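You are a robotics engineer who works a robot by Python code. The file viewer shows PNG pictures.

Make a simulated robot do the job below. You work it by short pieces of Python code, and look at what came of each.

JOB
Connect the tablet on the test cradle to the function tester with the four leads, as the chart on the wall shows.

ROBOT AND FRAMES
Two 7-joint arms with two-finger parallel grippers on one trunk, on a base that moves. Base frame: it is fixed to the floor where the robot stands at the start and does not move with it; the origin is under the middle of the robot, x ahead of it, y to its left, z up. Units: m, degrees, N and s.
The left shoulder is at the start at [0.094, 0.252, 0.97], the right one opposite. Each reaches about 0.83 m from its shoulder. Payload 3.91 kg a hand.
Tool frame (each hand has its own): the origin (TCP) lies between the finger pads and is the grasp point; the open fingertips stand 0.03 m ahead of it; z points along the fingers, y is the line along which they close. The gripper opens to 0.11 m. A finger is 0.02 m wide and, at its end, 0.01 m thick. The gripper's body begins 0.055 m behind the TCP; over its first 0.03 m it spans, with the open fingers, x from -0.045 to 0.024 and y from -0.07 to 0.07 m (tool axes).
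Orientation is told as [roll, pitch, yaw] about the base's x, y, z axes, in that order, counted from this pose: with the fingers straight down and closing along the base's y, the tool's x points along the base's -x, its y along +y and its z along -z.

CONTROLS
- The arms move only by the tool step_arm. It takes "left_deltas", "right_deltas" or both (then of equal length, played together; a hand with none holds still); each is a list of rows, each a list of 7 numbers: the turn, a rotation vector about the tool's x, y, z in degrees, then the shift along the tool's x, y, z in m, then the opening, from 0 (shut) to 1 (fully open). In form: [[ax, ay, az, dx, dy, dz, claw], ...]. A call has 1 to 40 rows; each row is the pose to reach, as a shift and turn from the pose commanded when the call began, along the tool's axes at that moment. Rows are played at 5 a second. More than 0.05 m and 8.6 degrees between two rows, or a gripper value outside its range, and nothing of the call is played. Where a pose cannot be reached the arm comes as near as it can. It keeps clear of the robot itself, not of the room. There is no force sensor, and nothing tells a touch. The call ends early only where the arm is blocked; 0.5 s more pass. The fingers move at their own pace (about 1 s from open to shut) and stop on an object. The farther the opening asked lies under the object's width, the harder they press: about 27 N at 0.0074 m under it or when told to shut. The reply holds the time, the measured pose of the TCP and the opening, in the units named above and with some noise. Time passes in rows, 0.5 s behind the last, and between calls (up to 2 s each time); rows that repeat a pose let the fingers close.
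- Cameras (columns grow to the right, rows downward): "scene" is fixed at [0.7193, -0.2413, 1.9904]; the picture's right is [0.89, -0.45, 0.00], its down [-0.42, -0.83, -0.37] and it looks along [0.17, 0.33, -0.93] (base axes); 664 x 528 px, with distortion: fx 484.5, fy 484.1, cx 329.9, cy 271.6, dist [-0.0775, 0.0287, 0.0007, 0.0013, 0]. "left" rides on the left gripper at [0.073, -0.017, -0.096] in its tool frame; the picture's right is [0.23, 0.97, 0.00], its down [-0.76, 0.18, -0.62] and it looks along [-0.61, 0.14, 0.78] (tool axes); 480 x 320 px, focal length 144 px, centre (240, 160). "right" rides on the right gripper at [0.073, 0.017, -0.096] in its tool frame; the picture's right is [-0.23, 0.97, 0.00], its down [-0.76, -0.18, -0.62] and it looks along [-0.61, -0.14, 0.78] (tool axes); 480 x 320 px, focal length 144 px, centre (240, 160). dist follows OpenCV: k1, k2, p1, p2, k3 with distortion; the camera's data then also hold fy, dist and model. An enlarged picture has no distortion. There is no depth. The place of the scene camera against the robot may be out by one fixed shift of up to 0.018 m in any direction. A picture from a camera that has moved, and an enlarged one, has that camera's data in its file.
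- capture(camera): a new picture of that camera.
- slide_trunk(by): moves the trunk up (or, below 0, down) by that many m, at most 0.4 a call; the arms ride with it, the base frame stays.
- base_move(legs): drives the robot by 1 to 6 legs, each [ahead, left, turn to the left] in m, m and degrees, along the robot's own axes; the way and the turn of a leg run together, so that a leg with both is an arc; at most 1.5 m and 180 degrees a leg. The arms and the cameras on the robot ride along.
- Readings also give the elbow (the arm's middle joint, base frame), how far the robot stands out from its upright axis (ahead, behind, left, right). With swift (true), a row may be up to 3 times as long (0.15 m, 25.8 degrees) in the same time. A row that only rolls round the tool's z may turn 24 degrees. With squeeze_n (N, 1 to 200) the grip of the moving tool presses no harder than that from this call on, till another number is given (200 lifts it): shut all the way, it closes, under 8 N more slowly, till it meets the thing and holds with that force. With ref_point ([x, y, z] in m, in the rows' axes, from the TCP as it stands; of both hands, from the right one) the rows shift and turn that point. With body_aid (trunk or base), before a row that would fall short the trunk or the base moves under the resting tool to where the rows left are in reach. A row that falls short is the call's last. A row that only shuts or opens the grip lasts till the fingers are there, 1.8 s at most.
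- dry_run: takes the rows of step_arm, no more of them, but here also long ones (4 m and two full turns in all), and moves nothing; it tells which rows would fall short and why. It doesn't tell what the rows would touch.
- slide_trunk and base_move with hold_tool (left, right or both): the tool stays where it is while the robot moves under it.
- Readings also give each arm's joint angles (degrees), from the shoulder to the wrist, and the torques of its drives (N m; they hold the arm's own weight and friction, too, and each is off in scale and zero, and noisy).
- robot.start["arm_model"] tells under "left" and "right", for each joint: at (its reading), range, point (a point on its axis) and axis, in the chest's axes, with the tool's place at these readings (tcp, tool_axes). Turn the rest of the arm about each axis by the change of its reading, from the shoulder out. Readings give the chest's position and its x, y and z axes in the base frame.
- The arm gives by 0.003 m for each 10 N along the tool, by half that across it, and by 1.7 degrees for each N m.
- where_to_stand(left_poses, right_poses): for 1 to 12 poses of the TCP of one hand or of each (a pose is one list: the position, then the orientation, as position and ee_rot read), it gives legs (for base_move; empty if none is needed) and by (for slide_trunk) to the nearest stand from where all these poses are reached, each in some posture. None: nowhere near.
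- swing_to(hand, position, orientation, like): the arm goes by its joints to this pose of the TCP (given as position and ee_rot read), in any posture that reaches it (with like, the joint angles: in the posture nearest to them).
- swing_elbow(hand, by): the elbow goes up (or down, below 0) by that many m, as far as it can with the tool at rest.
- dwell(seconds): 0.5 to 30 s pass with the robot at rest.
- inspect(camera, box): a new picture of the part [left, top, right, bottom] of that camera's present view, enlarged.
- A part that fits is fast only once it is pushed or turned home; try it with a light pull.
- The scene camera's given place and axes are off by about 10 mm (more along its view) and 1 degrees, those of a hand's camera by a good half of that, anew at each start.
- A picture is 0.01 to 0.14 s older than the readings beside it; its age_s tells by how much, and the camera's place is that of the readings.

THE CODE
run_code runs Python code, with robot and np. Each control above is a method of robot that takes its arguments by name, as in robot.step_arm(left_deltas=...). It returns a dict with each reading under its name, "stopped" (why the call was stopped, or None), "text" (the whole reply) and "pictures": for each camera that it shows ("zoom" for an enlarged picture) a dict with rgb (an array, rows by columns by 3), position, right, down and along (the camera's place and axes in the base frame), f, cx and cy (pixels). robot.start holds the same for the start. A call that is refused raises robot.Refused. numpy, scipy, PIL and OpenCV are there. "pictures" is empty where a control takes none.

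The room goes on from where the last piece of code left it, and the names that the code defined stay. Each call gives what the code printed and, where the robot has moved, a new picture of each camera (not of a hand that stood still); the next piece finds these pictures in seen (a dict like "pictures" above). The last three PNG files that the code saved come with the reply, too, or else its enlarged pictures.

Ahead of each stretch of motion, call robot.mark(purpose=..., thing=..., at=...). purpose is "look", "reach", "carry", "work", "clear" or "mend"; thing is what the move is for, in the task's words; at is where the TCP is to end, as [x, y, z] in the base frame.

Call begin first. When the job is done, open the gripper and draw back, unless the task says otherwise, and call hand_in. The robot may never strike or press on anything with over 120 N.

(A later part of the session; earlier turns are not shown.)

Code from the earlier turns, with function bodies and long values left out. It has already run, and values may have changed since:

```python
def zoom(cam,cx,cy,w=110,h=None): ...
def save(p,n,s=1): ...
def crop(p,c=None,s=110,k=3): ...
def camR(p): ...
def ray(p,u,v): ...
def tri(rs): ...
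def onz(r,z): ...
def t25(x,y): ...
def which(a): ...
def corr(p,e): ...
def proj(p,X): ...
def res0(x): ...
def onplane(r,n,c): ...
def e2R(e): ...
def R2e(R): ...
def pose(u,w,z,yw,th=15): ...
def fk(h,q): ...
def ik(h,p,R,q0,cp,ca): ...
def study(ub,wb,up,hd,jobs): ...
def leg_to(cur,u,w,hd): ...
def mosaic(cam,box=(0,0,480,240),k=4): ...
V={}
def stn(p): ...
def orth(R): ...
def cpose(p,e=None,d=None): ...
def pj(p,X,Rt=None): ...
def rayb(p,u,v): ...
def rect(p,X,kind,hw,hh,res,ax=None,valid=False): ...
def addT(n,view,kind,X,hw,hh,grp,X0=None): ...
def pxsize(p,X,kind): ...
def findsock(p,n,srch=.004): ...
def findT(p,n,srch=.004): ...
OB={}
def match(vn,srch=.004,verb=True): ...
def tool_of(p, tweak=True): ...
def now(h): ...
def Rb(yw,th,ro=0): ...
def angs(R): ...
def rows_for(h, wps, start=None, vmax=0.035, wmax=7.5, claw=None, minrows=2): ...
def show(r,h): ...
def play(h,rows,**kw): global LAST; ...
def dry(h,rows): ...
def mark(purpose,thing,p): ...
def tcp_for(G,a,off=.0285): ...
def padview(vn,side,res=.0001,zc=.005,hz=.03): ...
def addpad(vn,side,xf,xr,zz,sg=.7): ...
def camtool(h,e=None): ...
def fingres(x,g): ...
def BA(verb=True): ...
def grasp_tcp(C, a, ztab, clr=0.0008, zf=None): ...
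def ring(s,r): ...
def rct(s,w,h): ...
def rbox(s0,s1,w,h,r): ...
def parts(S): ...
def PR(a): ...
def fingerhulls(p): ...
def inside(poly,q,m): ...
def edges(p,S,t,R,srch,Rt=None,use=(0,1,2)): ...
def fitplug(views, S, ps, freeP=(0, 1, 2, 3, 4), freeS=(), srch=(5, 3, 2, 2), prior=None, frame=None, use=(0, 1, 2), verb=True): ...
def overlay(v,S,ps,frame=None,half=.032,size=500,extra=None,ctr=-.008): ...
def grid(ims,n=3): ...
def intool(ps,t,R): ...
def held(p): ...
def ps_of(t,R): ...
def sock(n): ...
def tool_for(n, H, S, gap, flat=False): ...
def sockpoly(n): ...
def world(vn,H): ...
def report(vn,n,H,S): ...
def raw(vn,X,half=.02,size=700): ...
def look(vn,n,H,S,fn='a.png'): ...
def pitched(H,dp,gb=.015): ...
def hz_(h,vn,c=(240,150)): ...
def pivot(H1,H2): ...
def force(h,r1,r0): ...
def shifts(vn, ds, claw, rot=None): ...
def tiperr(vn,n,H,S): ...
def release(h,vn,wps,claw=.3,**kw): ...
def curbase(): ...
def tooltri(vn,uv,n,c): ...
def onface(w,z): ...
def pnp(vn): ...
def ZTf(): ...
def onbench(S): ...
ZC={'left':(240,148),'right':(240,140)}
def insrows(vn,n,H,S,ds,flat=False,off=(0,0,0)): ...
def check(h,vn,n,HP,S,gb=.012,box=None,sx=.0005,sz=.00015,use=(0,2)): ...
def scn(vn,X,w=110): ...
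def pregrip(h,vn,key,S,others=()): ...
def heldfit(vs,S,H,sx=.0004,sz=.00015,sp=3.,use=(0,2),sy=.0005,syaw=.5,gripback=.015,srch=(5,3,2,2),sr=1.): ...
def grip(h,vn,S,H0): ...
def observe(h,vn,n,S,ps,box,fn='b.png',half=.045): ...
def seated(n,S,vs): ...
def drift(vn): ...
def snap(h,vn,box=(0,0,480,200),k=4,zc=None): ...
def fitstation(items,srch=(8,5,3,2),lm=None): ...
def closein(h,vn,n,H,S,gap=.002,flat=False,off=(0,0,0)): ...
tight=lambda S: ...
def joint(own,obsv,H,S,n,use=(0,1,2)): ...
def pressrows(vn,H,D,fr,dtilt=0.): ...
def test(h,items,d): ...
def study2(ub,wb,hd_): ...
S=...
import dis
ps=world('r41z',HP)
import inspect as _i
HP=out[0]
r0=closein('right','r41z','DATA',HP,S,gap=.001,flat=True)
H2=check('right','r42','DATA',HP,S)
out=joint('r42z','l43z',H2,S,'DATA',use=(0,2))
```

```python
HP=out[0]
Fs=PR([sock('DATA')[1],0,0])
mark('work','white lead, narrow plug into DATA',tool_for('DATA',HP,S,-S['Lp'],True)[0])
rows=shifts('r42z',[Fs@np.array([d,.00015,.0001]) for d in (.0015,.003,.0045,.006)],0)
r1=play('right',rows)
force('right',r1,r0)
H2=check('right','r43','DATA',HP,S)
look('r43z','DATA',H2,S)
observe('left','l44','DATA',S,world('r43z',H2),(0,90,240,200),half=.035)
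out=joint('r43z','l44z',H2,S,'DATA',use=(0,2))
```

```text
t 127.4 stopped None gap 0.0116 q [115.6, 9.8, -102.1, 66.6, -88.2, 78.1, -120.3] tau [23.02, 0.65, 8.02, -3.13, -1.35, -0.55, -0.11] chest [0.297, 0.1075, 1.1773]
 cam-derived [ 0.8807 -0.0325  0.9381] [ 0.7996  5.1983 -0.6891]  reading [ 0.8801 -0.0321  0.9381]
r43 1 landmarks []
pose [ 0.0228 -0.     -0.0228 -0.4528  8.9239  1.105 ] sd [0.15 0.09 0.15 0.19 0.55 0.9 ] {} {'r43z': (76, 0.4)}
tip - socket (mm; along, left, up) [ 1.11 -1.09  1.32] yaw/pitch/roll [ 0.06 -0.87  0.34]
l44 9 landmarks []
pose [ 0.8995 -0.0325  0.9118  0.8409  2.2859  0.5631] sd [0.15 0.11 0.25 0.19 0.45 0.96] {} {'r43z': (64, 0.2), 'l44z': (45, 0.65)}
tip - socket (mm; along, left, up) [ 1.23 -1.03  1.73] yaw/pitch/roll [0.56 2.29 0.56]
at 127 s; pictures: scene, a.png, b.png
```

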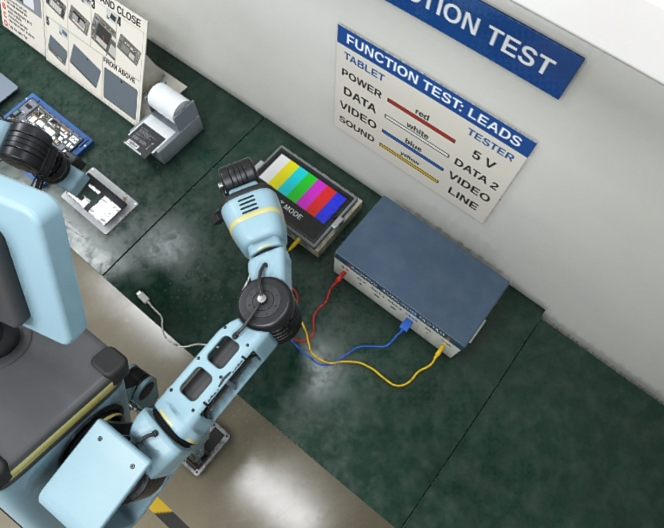

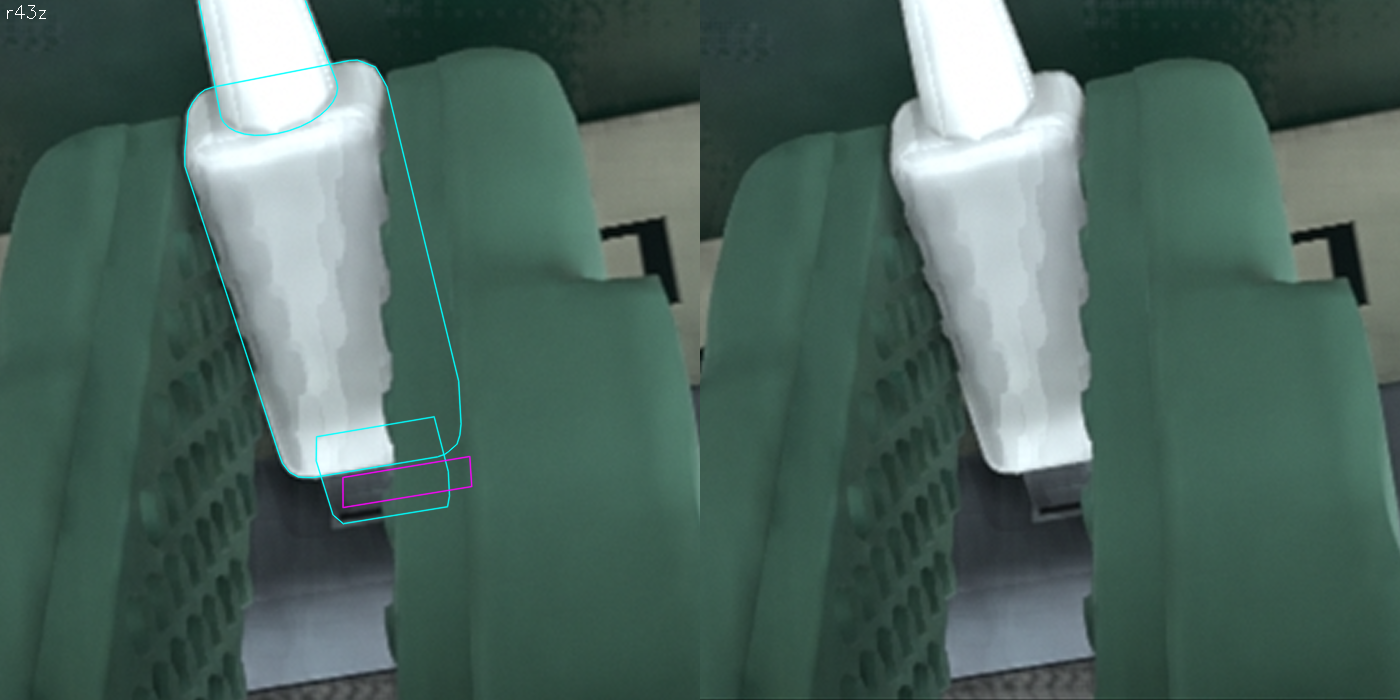

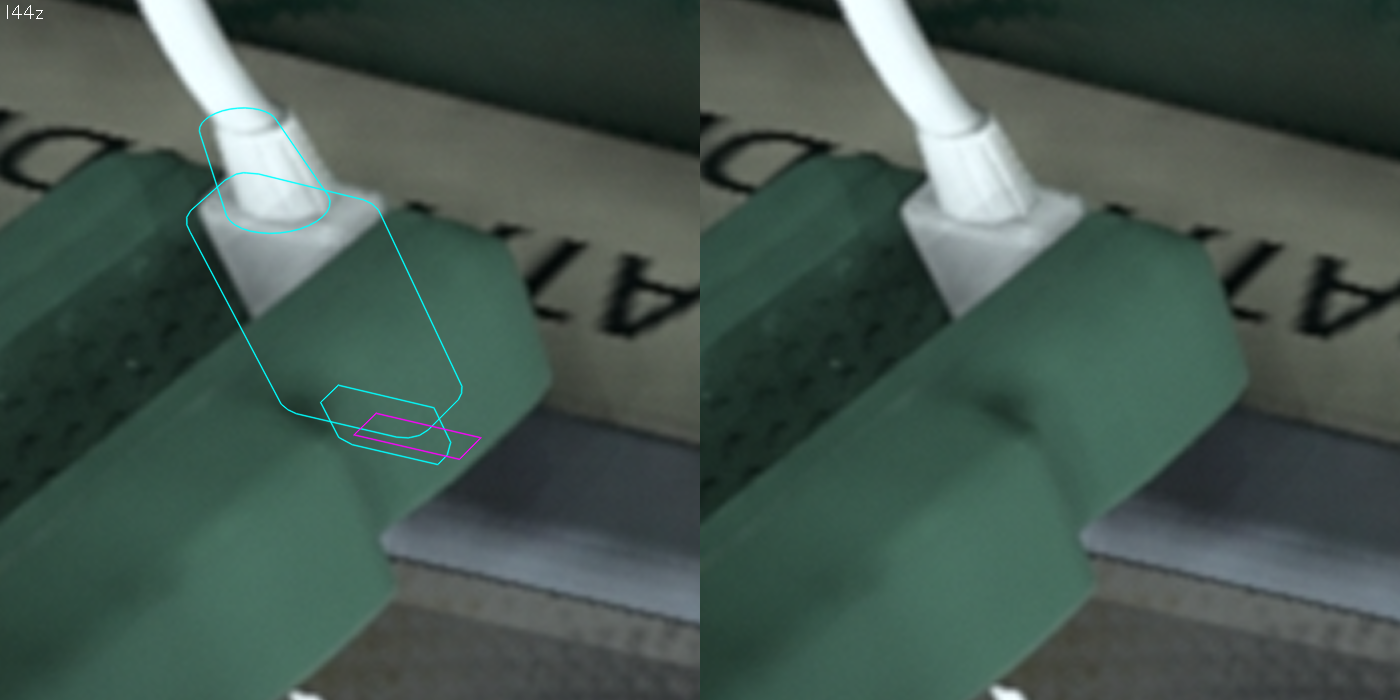

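```python
print(force('right',r1,r0))
X=sock('DATA')[0]
ims=[raw(vn,world(vn,HP)[:3]+np.array([.003,0,0]),half=.009,size=600) for vn in ('r41z','r42z','r43z')]
import numpy as np
def enh(a):
    a=np.asarray(a).astype(float)/255
    return (np.clip(a*1.6,0,1)**0.7*255).astype(np.uint8)
save(np.hstack([enh(i) for i in ims]),'a.png')
```

```text
[6.6664 0.4664 0.0754]
at 127 s; pictures: a.png
```

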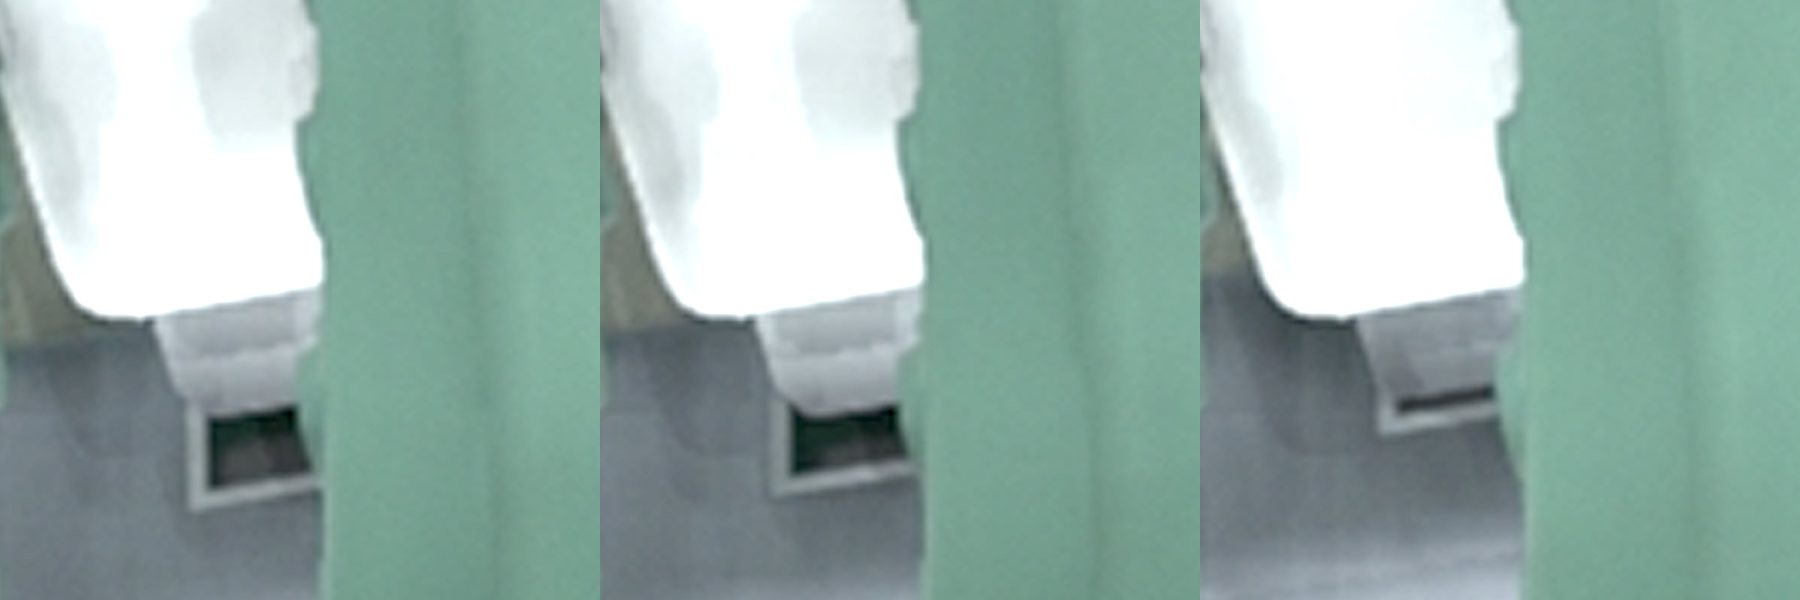

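```python
rows=shifts('r43z',[Fs@np.array(d) for d in ((-.0012,.0005,0),(-.0018,.0011,0))],0)
r2=play('right',rows)
print(force('right',r2,r0))
H2=check('right','r44','DATA',HP,S)
report('r44z','DATA',H2,S)
ims=[raw(vn,world(vn,HP)[:3]+np.array([.003,0,0]),half=.009,size=600) for vn in ('r42z','r43z','r44z')]
save(np.hstack([enh(i) for i in ims]),'a.png')
```

```text
t 128.0 stopped None gap 0.0116 q [115.7, 9.9, -102.1, 66.9, -88.4, 78.1, -119.8] tau [23.73, -1.68, 7.8, -1.07, -0.44, -0.52, -0.04] chest [0.2976, 0.1084, 1.1774]
 cam-derived [ 0.8803 -0.0321  0.9376] [ 0.7352  5.2324 -0.7147]  reading [ 0.8801 -0.0318  0.938 ]
[0.9667 1.6841 2.5688]
r44 1 landmarks []
pose [ 0.0228 -0.     -0.0228 -0.441   8.8255  1.0652] sd [0.15 0.09 0.15 0.19 0.53 0.9 ] {} {'r44z': (76, 0.41)}
tip - socket (mm; along, left, up) [ 0.74 -0.74  0.76] yaw/pitch/roll [ 0.   -0.94  0.28]
at 128 s; pictures: scene, a.png
```

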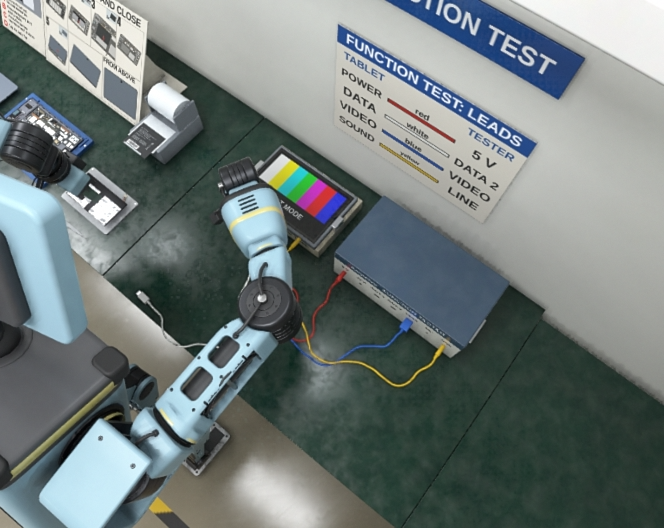

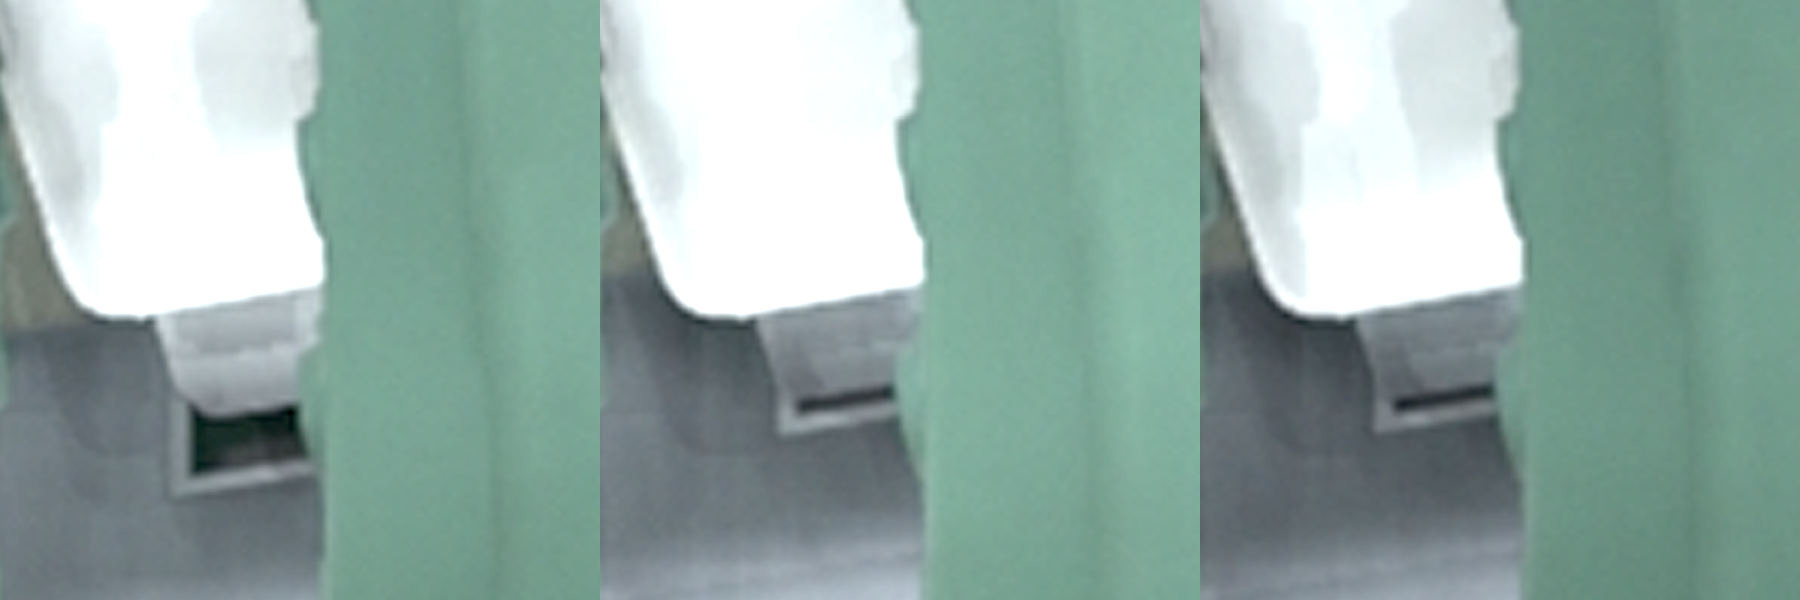

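```python
print({k:(type(v),getattr(v,'shape',None)) if k=='rgb' else v for k,v in V['r44'].items()})
print({k:(type(v),getattr(v,'shape',None)) if k=='rgb' else v for k,v in V['r44z'].items()})
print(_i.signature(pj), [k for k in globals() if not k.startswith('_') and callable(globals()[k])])
snap('right','r44f',box=(0,0,480,220),zc=ZC['right'])
save(V['r44f']['rgb'],'a.png')
```

```text
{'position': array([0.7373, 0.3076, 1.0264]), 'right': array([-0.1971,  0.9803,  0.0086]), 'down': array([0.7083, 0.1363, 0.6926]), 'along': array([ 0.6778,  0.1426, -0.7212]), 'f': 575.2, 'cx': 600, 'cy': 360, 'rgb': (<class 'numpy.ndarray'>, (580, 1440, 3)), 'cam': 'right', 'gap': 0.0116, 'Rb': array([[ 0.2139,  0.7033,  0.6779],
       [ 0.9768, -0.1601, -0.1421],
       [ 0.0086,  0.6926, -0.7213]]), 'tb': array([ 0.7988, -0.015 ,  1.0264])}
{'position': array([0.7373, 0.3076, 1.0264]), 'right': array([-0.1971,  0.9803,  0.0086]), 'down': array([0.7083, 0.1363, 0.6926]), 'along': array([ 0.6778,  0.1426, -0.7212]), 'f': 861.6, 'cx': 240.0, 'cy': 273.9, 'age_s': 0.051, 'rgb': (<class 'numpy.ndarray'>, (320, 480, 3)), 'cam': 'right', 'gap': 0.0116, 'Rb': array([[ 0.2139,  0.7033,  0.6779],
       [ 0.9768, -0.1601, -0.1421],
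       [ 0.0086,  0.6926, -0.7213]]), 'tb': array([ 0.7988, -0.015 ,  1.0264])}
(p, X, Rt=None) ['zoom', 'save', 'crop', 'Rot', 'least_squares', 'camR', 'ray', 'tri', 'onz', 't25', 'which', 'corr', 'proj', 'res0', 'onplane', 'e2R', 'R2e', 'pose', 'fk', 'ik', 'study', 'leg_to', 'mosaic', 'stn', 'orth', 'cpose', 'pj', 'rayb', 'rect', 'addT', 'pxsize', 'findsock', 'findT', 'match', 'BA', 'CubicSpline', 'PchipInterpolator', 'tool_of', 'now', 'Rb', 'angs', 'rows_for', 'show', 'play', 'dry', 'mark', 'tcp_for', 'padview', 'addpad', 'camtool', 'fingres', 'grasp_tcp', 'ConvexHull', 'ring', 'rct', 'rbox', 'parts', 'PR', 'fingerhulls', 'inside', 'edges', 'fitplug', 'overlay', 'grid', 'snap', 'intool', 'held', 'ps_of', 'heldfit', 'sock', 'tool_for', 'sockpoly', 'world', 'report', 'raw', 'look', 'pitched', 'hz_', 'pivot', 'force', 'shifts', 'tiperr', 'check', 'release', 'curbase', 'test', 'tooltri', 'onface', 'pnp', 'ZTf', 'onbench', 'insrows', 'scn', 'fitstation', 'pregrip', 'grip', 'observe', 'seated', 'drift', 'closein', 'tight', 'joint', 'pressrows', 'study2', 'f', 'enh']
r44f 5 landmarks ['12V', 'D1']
at 128 s; pictures: a.png
```

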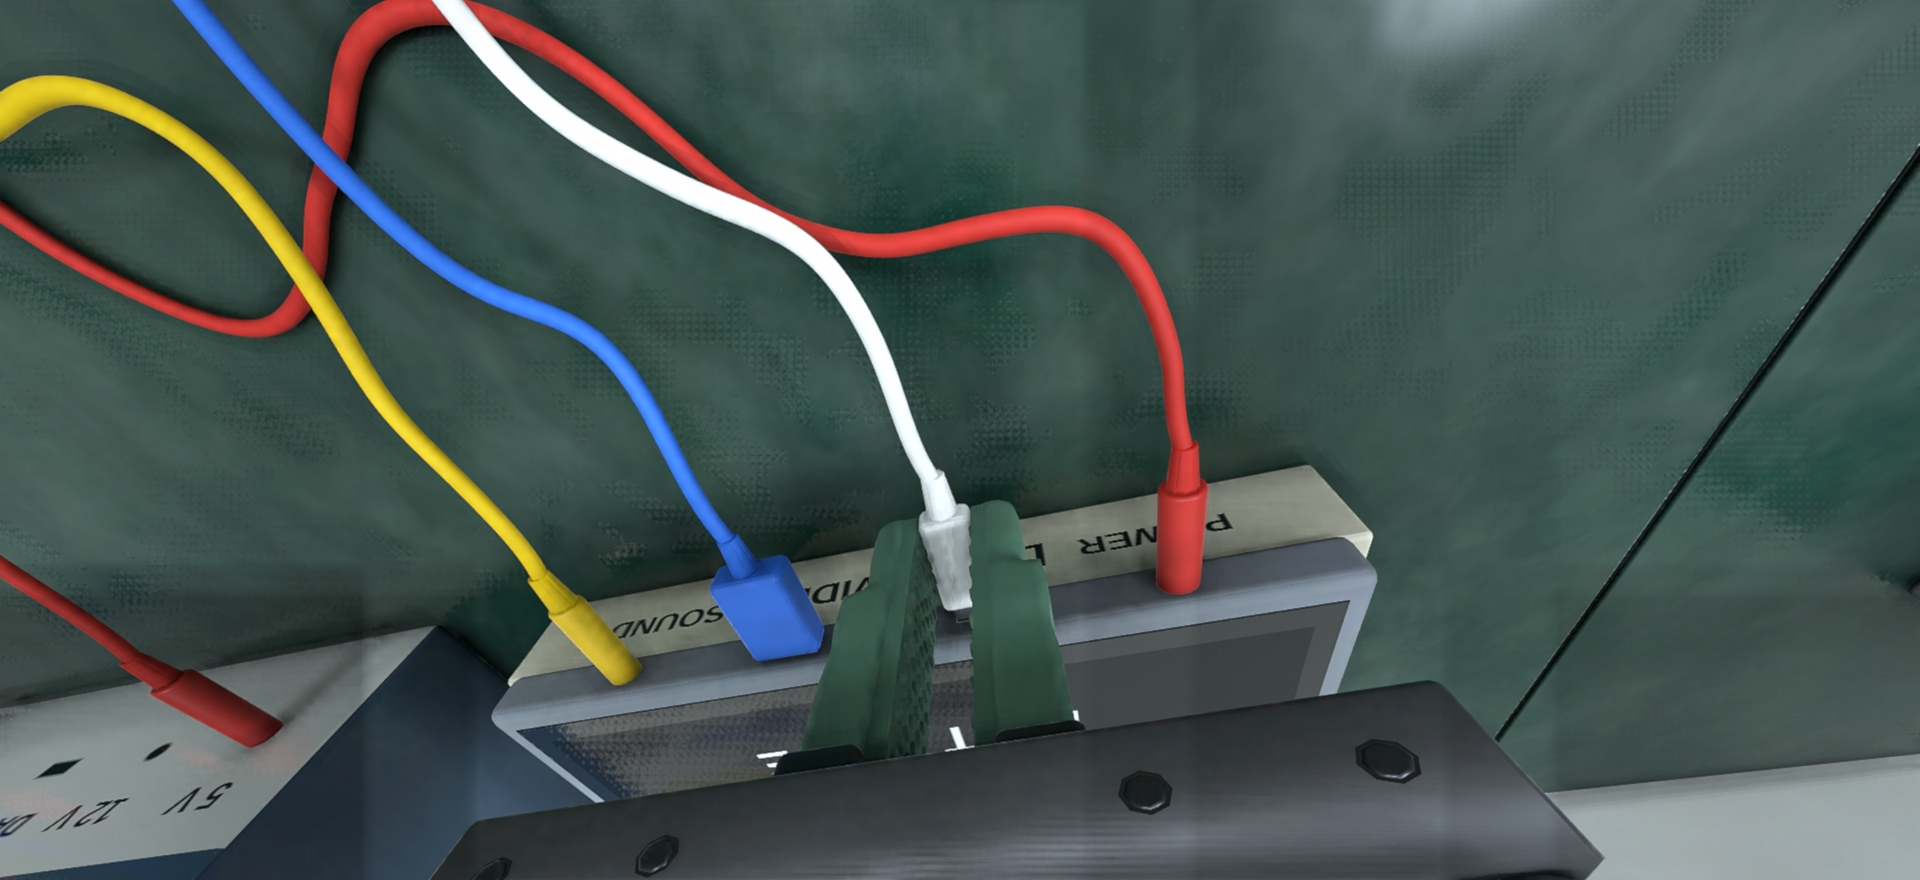

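```python
import cv2
from scipy.ndimage import map_coordinates
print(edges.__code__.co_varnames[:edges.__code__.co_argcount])
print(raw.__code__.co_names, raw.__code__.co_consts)
observe('left','l45','DATA',S,world('r44z',HP),(0,90,240,200),half=.02)
def crop8(vn,c,h=14,k=24):
    im=V[vn]['rgb']; 
    M=np.array([[k,0,-(c[0]-h)*k],[0,k,-(c[1]-h)*k]],float)
    return cv2.warpAffine(im,M,(2*h*k,2*h*k),flags=cv2.INTER_CUBIC)
ims=[]
for vn in ('r41z','r42z','r43z','r44z'):
    c=(240,240)
    a=enh(crop8(vn,(240,250),h=20,k=12)).copy()
    for i in range(0,41,5):
        cv2.line(a,(i*12,0),(i*12,8),(255,0,0),1); cv2.line(a,(0,i*12),(8,i*12),(255,0,0),1)
    ims.append(a)
save(np.hstack(ims),'a.png')
X,yw=sock('DATA'); Fs=PR([yw,0,0])
cor=X+Fs@np.array([0,-.0046,.0016])
for vn in ('r41z','r42z','r43z','r44z'): print(vn,pj(V[vn],cor))
```

```text
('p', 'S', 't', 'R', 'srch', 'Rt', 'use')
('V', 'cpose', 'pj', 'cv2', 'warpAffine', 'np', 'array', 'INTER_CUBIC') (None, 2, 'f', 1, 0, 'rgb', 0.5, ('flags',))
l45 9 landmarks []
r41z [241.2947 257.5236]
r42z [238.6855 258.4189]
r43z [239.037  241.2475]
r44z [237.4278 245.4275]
at 128 s; pictures: b.png, a.png
```

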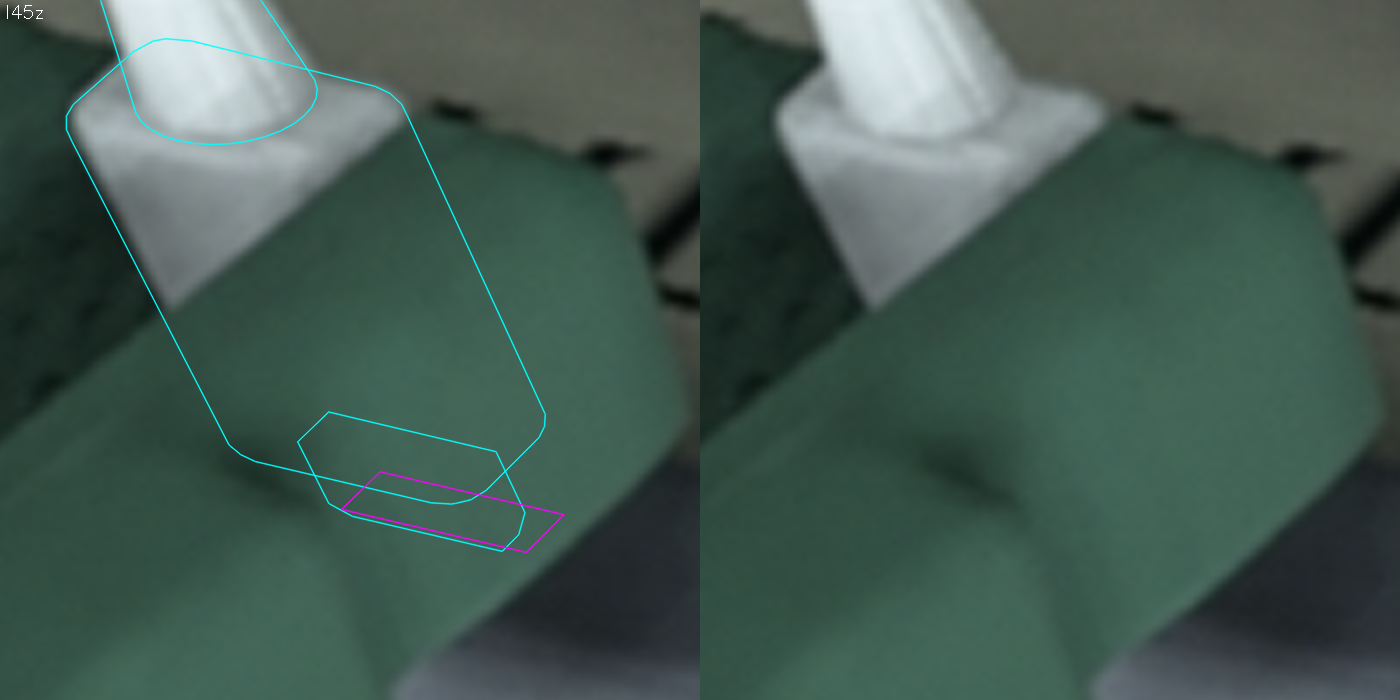

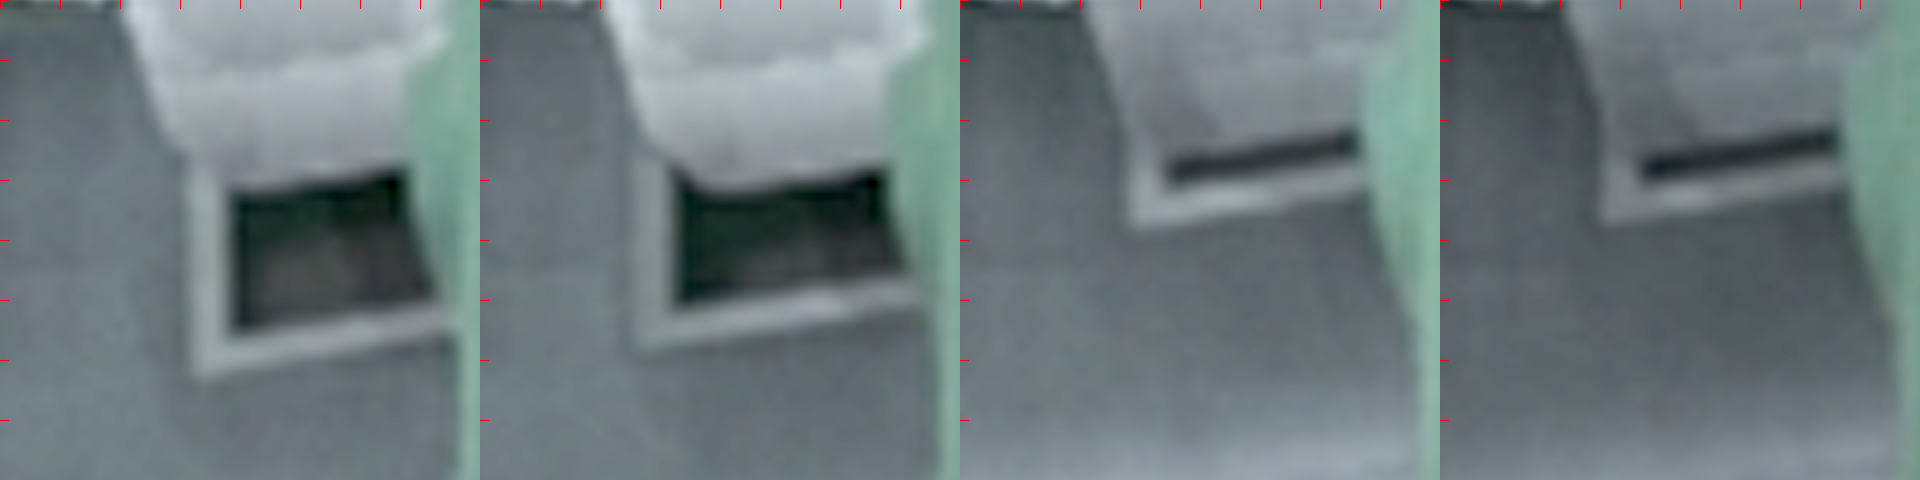

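```python
rows=shifts('r44z',[Fs@np.array(d) for d in ((.0015,.0002,0),(.003,.0004,0),(.0045,.0005,0))],0)
r3=play('right',rows)
print(force('right',r3,r0))
snap('right','r45',box=(0,60,480,215),zc=ZC['right']); OB.pop('r45',None)
H2=heldfit(['r45z'],S,HP,sp=10,sx=.0005,sz=.00015,gripback=.012,srch=(7,5,3,2,2))
report('r45z','DATA',H2,S)
def strip(vs):
    ims=[]
    for vn in vs:
        a=enh(crop8(vn,(240,238),h=30,k=8)).copy()
        for i in range(0,61,5):
            cv2.line(a,(i*8,0),(i*8,8),(255,0,0),1); cv2.line(a,(0,i*8),(8,i*8),(255,0,0),1)
        ims.append(a)
    save(np.hstack(ims),'a.png')
strip(('r42z','r44z','r45z'))
```

```text
t 128.9 stopped None gap 0.0116 q [115.5, 9.1, -102.0, 65.2, -87.9, 78.5, -121.0] tau [24.69, -0.45, 8.92, -3.32, -1.63, -1.35, -0.11] chest [0.2965, 0.1077, 1.1771]
 cam-derived [ 0.881  -0.0309  0.9378] [ 0.7531  4.8613 -0.8326]  reading [ 0.8827 -0.0305  0.9378]
[9.4708 3.6025 1.5339]
r45 5 landmarks ['12V', 'D1']
pose [ 0.0228 -0.     -0.0228 -0.4348  8.86    1.1083] sd [0.15 0.1  0.15 0.2  0.54 0.91] {} {'r45z': (76, 0.41)}
tip - socket (mm; along, left, up) [2.38 0.49 0.67] yaw/pitch/roll [ 0.06 -1.24  0.25]
at 129 s; pictures: scene, a.png
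```

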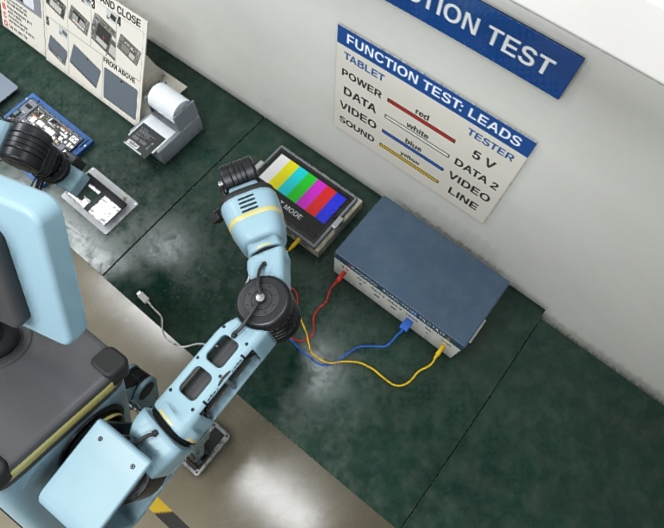

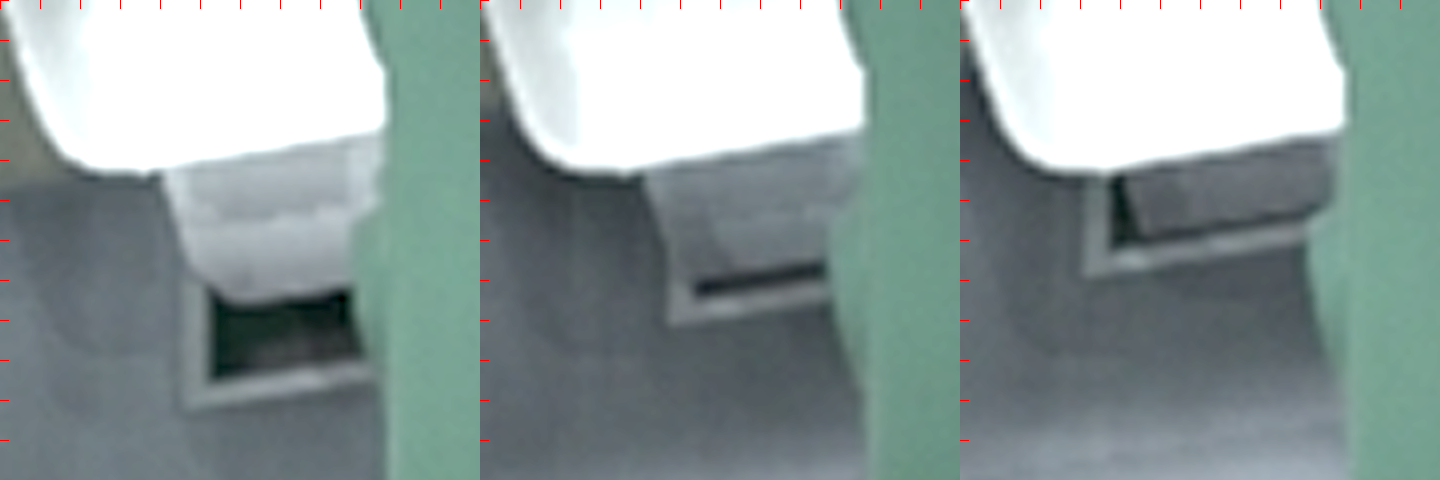

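```python
try:
    rows=pressrows('r45z',H2,Fs@np.array([.008,-.0005,-.0002]),(.2,.4,.6,.8,1),1.2)
    print(np.round(rows,4))
except Exception as e: print('vec fails',e)
print(np.round(shifts('r45z',[Fs@np.array([.008,-.0005,-.0002])],0),4))
dis.dis(pressrows)
```

```text
[[ 0.0024 -0.24    0.0031 -0.0015 -0.      0.0002  0.    ]
 [ 0.0048 -0.4799  0.0062 -0.003  -0.      0.0004  0.    ]
 [ 0.0072 -0.7199  0.0093 -0.0044 -0.0001  0.0006  0.    ]
 [ 0.0096 -0.9599  0.0123 -0.0059 -0.0001  0.0008  0.    ]
 [ 0.012  -1.1998  0.0154 -0.0074 -0.0001  0.001   0.    ]]
[[ 0.      0.      0.     -0.0079 -0.0006  0.0009  0.    ]]
   2           RESUME                   0

   3           LOAD_GLOBAL              1 (tool_of + NULL)
               LOAD_GLOBAL              2 (V)
               LOAD_FAST                0 (vn)
               BINARY_SUBSCR
               CALL                     1
               UNPACK_SEQUENCE          2
               STORE_FAST_STORE_FAST   86 (t, R)
               LOAD_GLOBAL              5 (world + NULL)
               LOAD_FAST_LOAD_FAST      1 (vn, H)
               CALL                     2
               LOAD_CONST               0 (None)
               LOAD_CONST               1 (3)
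               BINARY_SLICE
               STORE_FAST               7 (front)
               BUILD_LIST               0
               STORE_FAST               8 (rows)

   4           LOAD_FAST                3 (fr)
               GET_ITER
       L1:     FOR_ITER               249 (to L6)
               STORE_FAST               9 (f)

   5           LOAD_GLOBAL              6 (Rot)
               LOAD_ATTR                9 (from_rotvec + NULL|self)
               LOAD_GLOBAL             10 (Fs)
               LOAD_CONST               0 (None)
               LOAD_CONST               0 (None)
               BUILD_SLICE              2
               LOAD_CONST               2 (1)
               BUILD_TUPLE              2
               BINARY_SUBSCR
               LOAD_GLOBAL             12 (np)
               LOAD_ATTR               15 (radians + NULL|self)
               LOAD_FAST_LOAD_FAST     73 (dtilt, f)
               BINARY_OP                5 (*)
               CALL                     1
               UNARY_NEGATIVE
               BINARY_OP                5 (*)
               CALL                     1
               LOAD_ATTR               17 (as_matrix + NULL|self)
               CALL                     0
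               STORE_FAST_LOAD_FAST   167 (Q, front)
               LOAD_FAST_LOAD_FAST    165 (Q, t)
               LOAD_FAST                7 (front)
               BINARY_OP               10 (-)
               BINARY_OP                4 (@)
               BINARY_OP                0 (+)
               LOAD_GLOBAL             10 (Fs)
               LOAD_CONST               0 (None)
               LOAD_CONST               0 (None)
               BUILD_SLICE              2
               LOAD_CONST               3 (0)
               BUILD_TUPLE              2
               BINARY_SUBSCR
               LOAD_FAST                2 (D)
               BINARY_OP                5 (*)
               LOAD_FAST                9 (f)
               BINARY_OP                5 (*)
               BINARY_OP                0 (+)
               STORE_FAST              11 (t2)

   6           LOAD_FAST                8 (rows)
               LOAD_ATTR               19 (append + NULL|self)
               LOAD_GLOBAL             12 (np)
               LOAD_ATTR               20 (r_)
               LOAD_GLOBAL             12 (np)
               LOAD_ATTR               23 (degrees + NULL|self)
               LOAD_GLOBAL              6 (Rot)
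               LOAD_ATTR               25 (from_matrix + NULL|self)
               LOAD_FAST                6 (R)
               LOAD_ATTR               26 (T)
               LOAD_FAST               10 (Q)
               BINARY_OP                4 (@)
               LOAD_FAST                6 (R)
               BINARY_OP                4 (@)
               CALL                     1
               LOAD_ATTR               29 (as_rotvec + NULL|self)
               CALL                     0
               CALL                     1
               LOAD_FAST                6 (R)
               LOAD_ATTR               26 (T)
               LOAD_FAST_LOAD_FAST    181 (t2, t)
               BINARY_OP               10 (-)
               BINARY_OP                4 (@)
               LOAD_CONST               3 (0)
               BUILD_TUPLE              3
               BINARY_SUBSCR
               GET_ITER
               LOAD_FAST_AND_CLEAR     12 (x)
               SWAP                     2
       L2:     BUILD_LIST               0
               SWAP                     2
               GET_ITER
       L3:     FOR_ITER                14 (to L4)
               STORE_FAST              12 (x)
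               LOAD_GLOBAL             31 (float + NULL)
               LOAD_FAST               12 (x)
               CALL                     1
               LIST_APPEND              2
               JUMP_BACKWARD           16 (to L3)
       L4:     END_FOR
               POP_TOP
       L5:     SWAP                     2
               STORE_FAST              12 (x)
               CALL                     1
               POP_TOP
               JUMP_BACKWARD          251 (to L1)

   4   L6:     END_FOR
               POP_TOP

   7           LOAD_FAST                8 (rows)
               RETURN_VALUE

  --   L7:     SWAP                     2
               POP_TOP

   6           SWAP                     2
               STORE_FAST              12 (x)
               RERAISE                  0
ExceptionTable:
  L2 to L5 -> L7 [5]
at 129 s; pictures: none, as the robot has not moved
```

```python
fr=(.2,.4,.6,.8,1)
rows=pressrows('r45z',H2,.008,fr,1.4)
for r_,f_ in zip(rows,fr): r_[4]+=-.0004*f_; r_[5]+=.0002*f_
print(np.round(rows,4))
r4=play('right',rows)
print(force('right',r4,r0))
snap('right','r46',box=(0,60,480,215),zc=ZC['right']); OB.pop('r46',None)
H2=heldfit(['r46z'],S,HP,sp=10,sx=.0005,sz=.00015,gripback=.012,srch=(7,5,3,2,2))
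look('r46z','DATA',H2,S,'c.png')
strip(('r44z','r45z','r46z'))
observe('left','l46','DATA',S,world('r46z',H2),(0,90,240,200),half=.03)
out=joint('r46z','l46z',H2,S,'DATA',use=(0,2))
```

```text
[[ 0.0028 -0.28    0.0036 -0.0015 -0.0001  0.0003  0.    ]
 [ 0.0056 -0.5599  0.0072 -0.0029 -0.0002  0.0005  0.    ]
 [ 0.0084 -0.8399  0.0108 -0.0044 -0.0003  0.0008  0.    ]
 [ 0.0112 -1.1199  0.0144 -0.0058 -0.0004  0.001   0.    ]
 [ 0.014  -1.3998  0.018  -0.0073 -0.0005  0.0013  0.    ]]
t 130.1 stopped None gap 0.0116 q [115.4, 8.9, -102.2, 64.7, -88.6, 77.8, -121.1] tau [26.31, 1.74, 8.18, -5.43, -3.16, -2.47, -0.13] chest [0.2957, 0.1075, 1.1772]
 cam-derived [ 0.8863 -0.0307  0.938 ] [ 0.8215  6.0016 -0.7876]  reading [ 0.8849 -0.0306  0.9369]
[18.3023  3.4304  0.2798]
r46 4 landmarks ['12V', 'D1']
pose [ 0.0228 -0.     -0.0228 -0.4481  8.7918  1.0647] sd [0.15 0.1  0.15 0.2  0.53 0.9 ] {} {'r46z': (75, 0.44)}
tip - socket (mm; along, left, up) [6.3  0.59 0.92] yaw/pitch/roll [ 0.08 -0.23  0.18]
l46 7 landmarks []
pose [ 0.9049 -0.0309  0.9109  0.4539  0.4228  0.3279] sd [0.09 0.11 0.19 0.19 0.37 0.89] {} {'r46z': (76, 0.44), 'l46z': (51, 0.46)}
tip - socket (mm; along, left, up) [6.65 0.55 0.66] yaw/pitch/roll [0.17 0.42 0.33]
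at 130 s; pictures: scene, right, c.png, a.png, b.png
```

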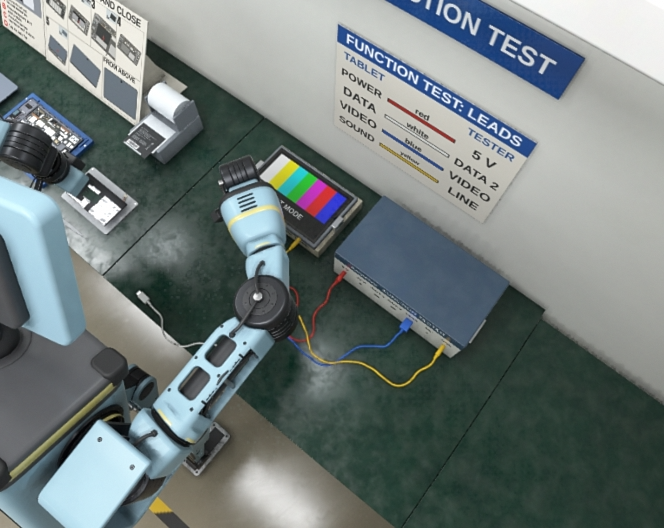

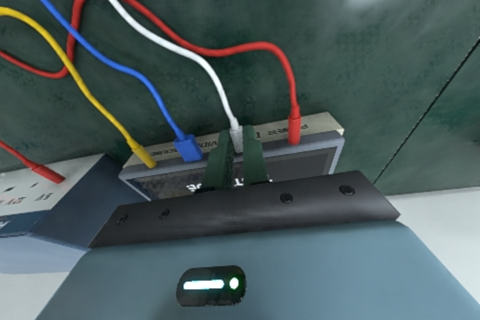

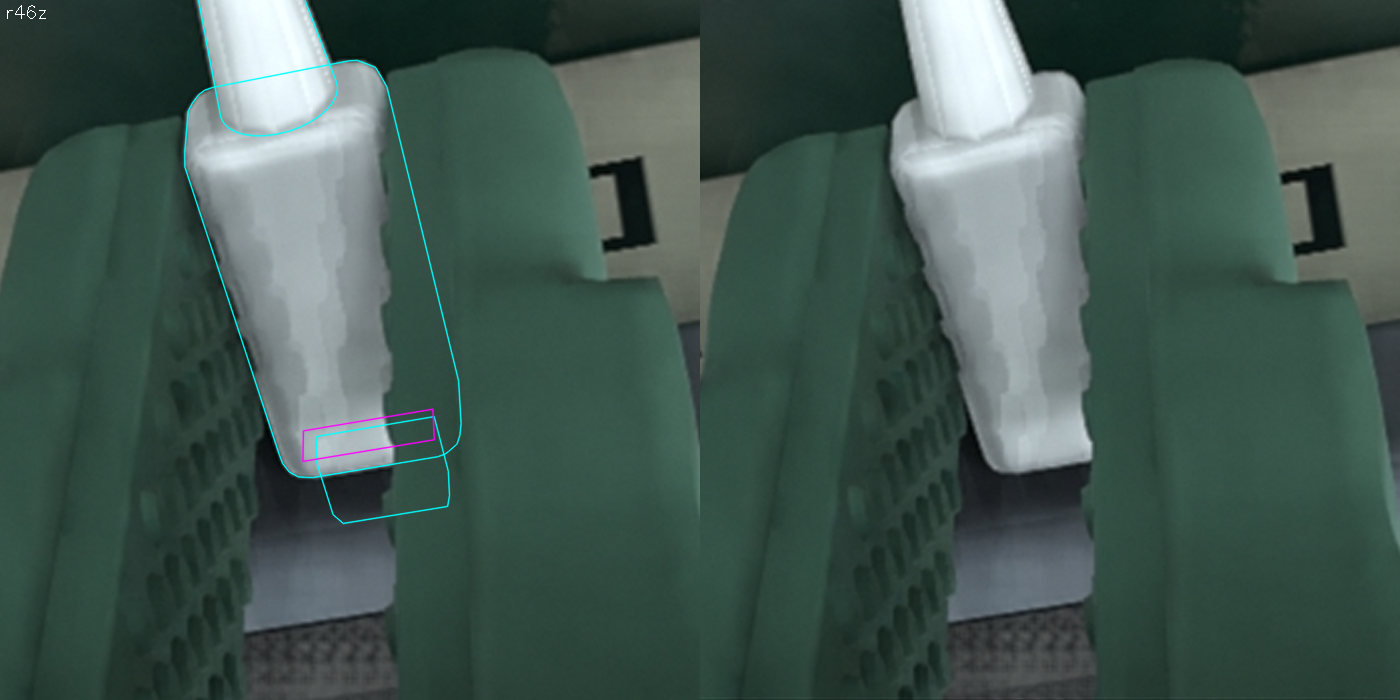

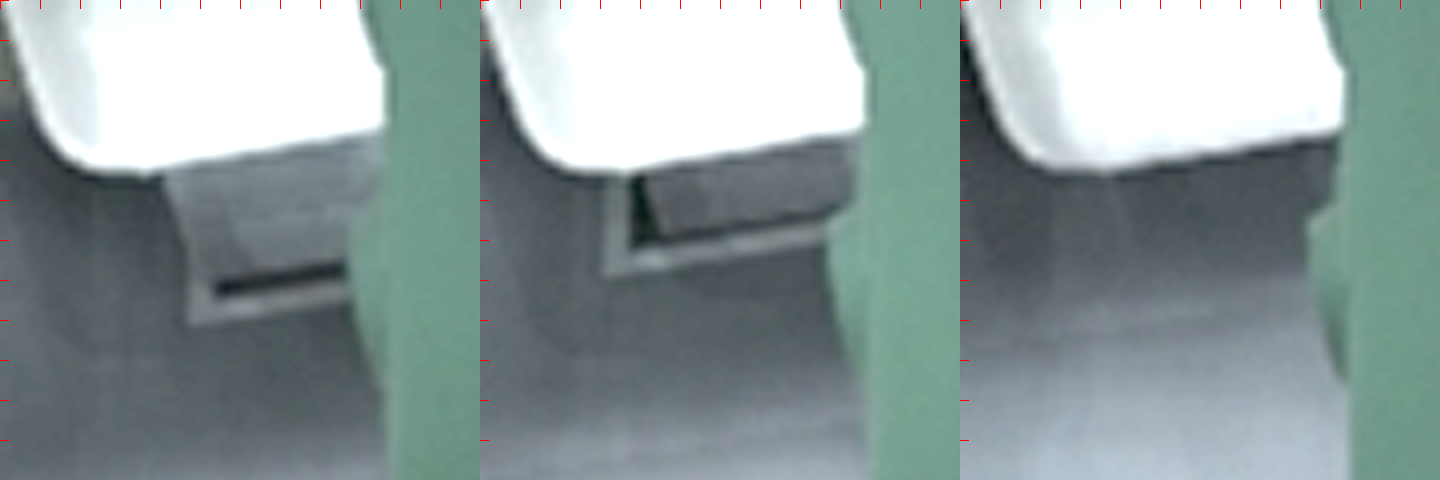

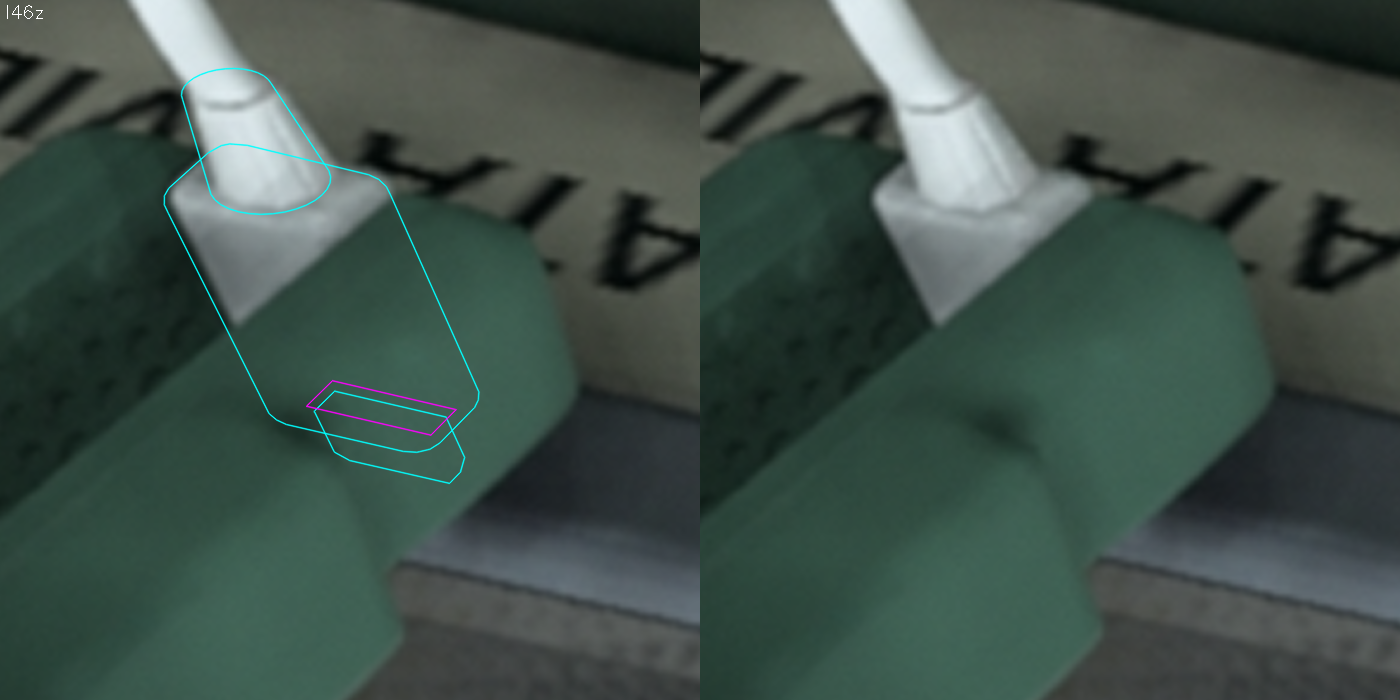

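```python
fr=(.35,.7,1)
rows=pressrows('r46z',H2,-.0102,fr,-1.4)
for r_,f_ in zip(rows,fr): r_[4]+=-.0004*f_
r5=play('right',rows)
print(force('right',r5,r0))
snap('right','r47',box=(0,60,480,215),zc=ZC['right']); OB.pop('r47',None)
H2=heldfit(['r47z'],S,HP,sp=10,sx=.0005,sz=.00015,gripback=.012,srch=(7,5,3,2,2))
report('r47z','DATA',H2,S)
strip(('r45z','r46z','r47z'))
observe('left','l47','DATA',S,world('r47z',H2),(0,90,240,200),half=.03)
out=joint('r47z','l47z',H2,S,'DATA',use=(0,2))
scn('s14',np.array([0.5617,0.0829,ZTf()]))
save(V['s14']['rgb'],'c.png',2)
```

```text
t 130.9 stopped None gap 0.0116 q [115.6, 9.4, -102.1, 65.8, -88.8, 77.9, -120.3] tau [22.72, -1.5, 7.81, -0.32, 0.18, 0.37, -0.06] chest [0.2979, 0.1088, 1.1778]
 cam-derived [ 0.8862 -0.0307  0.9381] [ 0.7139  5.9865 -0.806 ]  reading [ 0.8849 -0.0305  0.937 ]
[-3.6749 -0.502   3.1883]
r47 4 landmarks ['12V', 'D1']
pose [ 0.0228 -0.     -0.0228 -0.4433  8.7987  1.0585] sd [0.15 0.1  0.15 0.2  0.54 0.91] {} {'r47z': (75, 0.44)}
tip - socket (mm; along, left, up) [6.32 0.56 0.86] yaw/pitch/roll [-0.01 -0.23  0.19]
l47 8 landmarks []
pose [ 0.9049 -0.0309  0.9109  0.3632  0.4895  0.3913] sd [0.09 0.11 0.2  0.19 0.38 0.89] {} {'r47z': (75, 0.43), 'l47z': (47, 0.38)}
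tip - socket (mm; along, left, up) [6.67 0.53 0.62] yaw/pitch/roll [0.08 0.49 0.39]
at 131 s; pictures: scene, a.png, b.png, c.png
```

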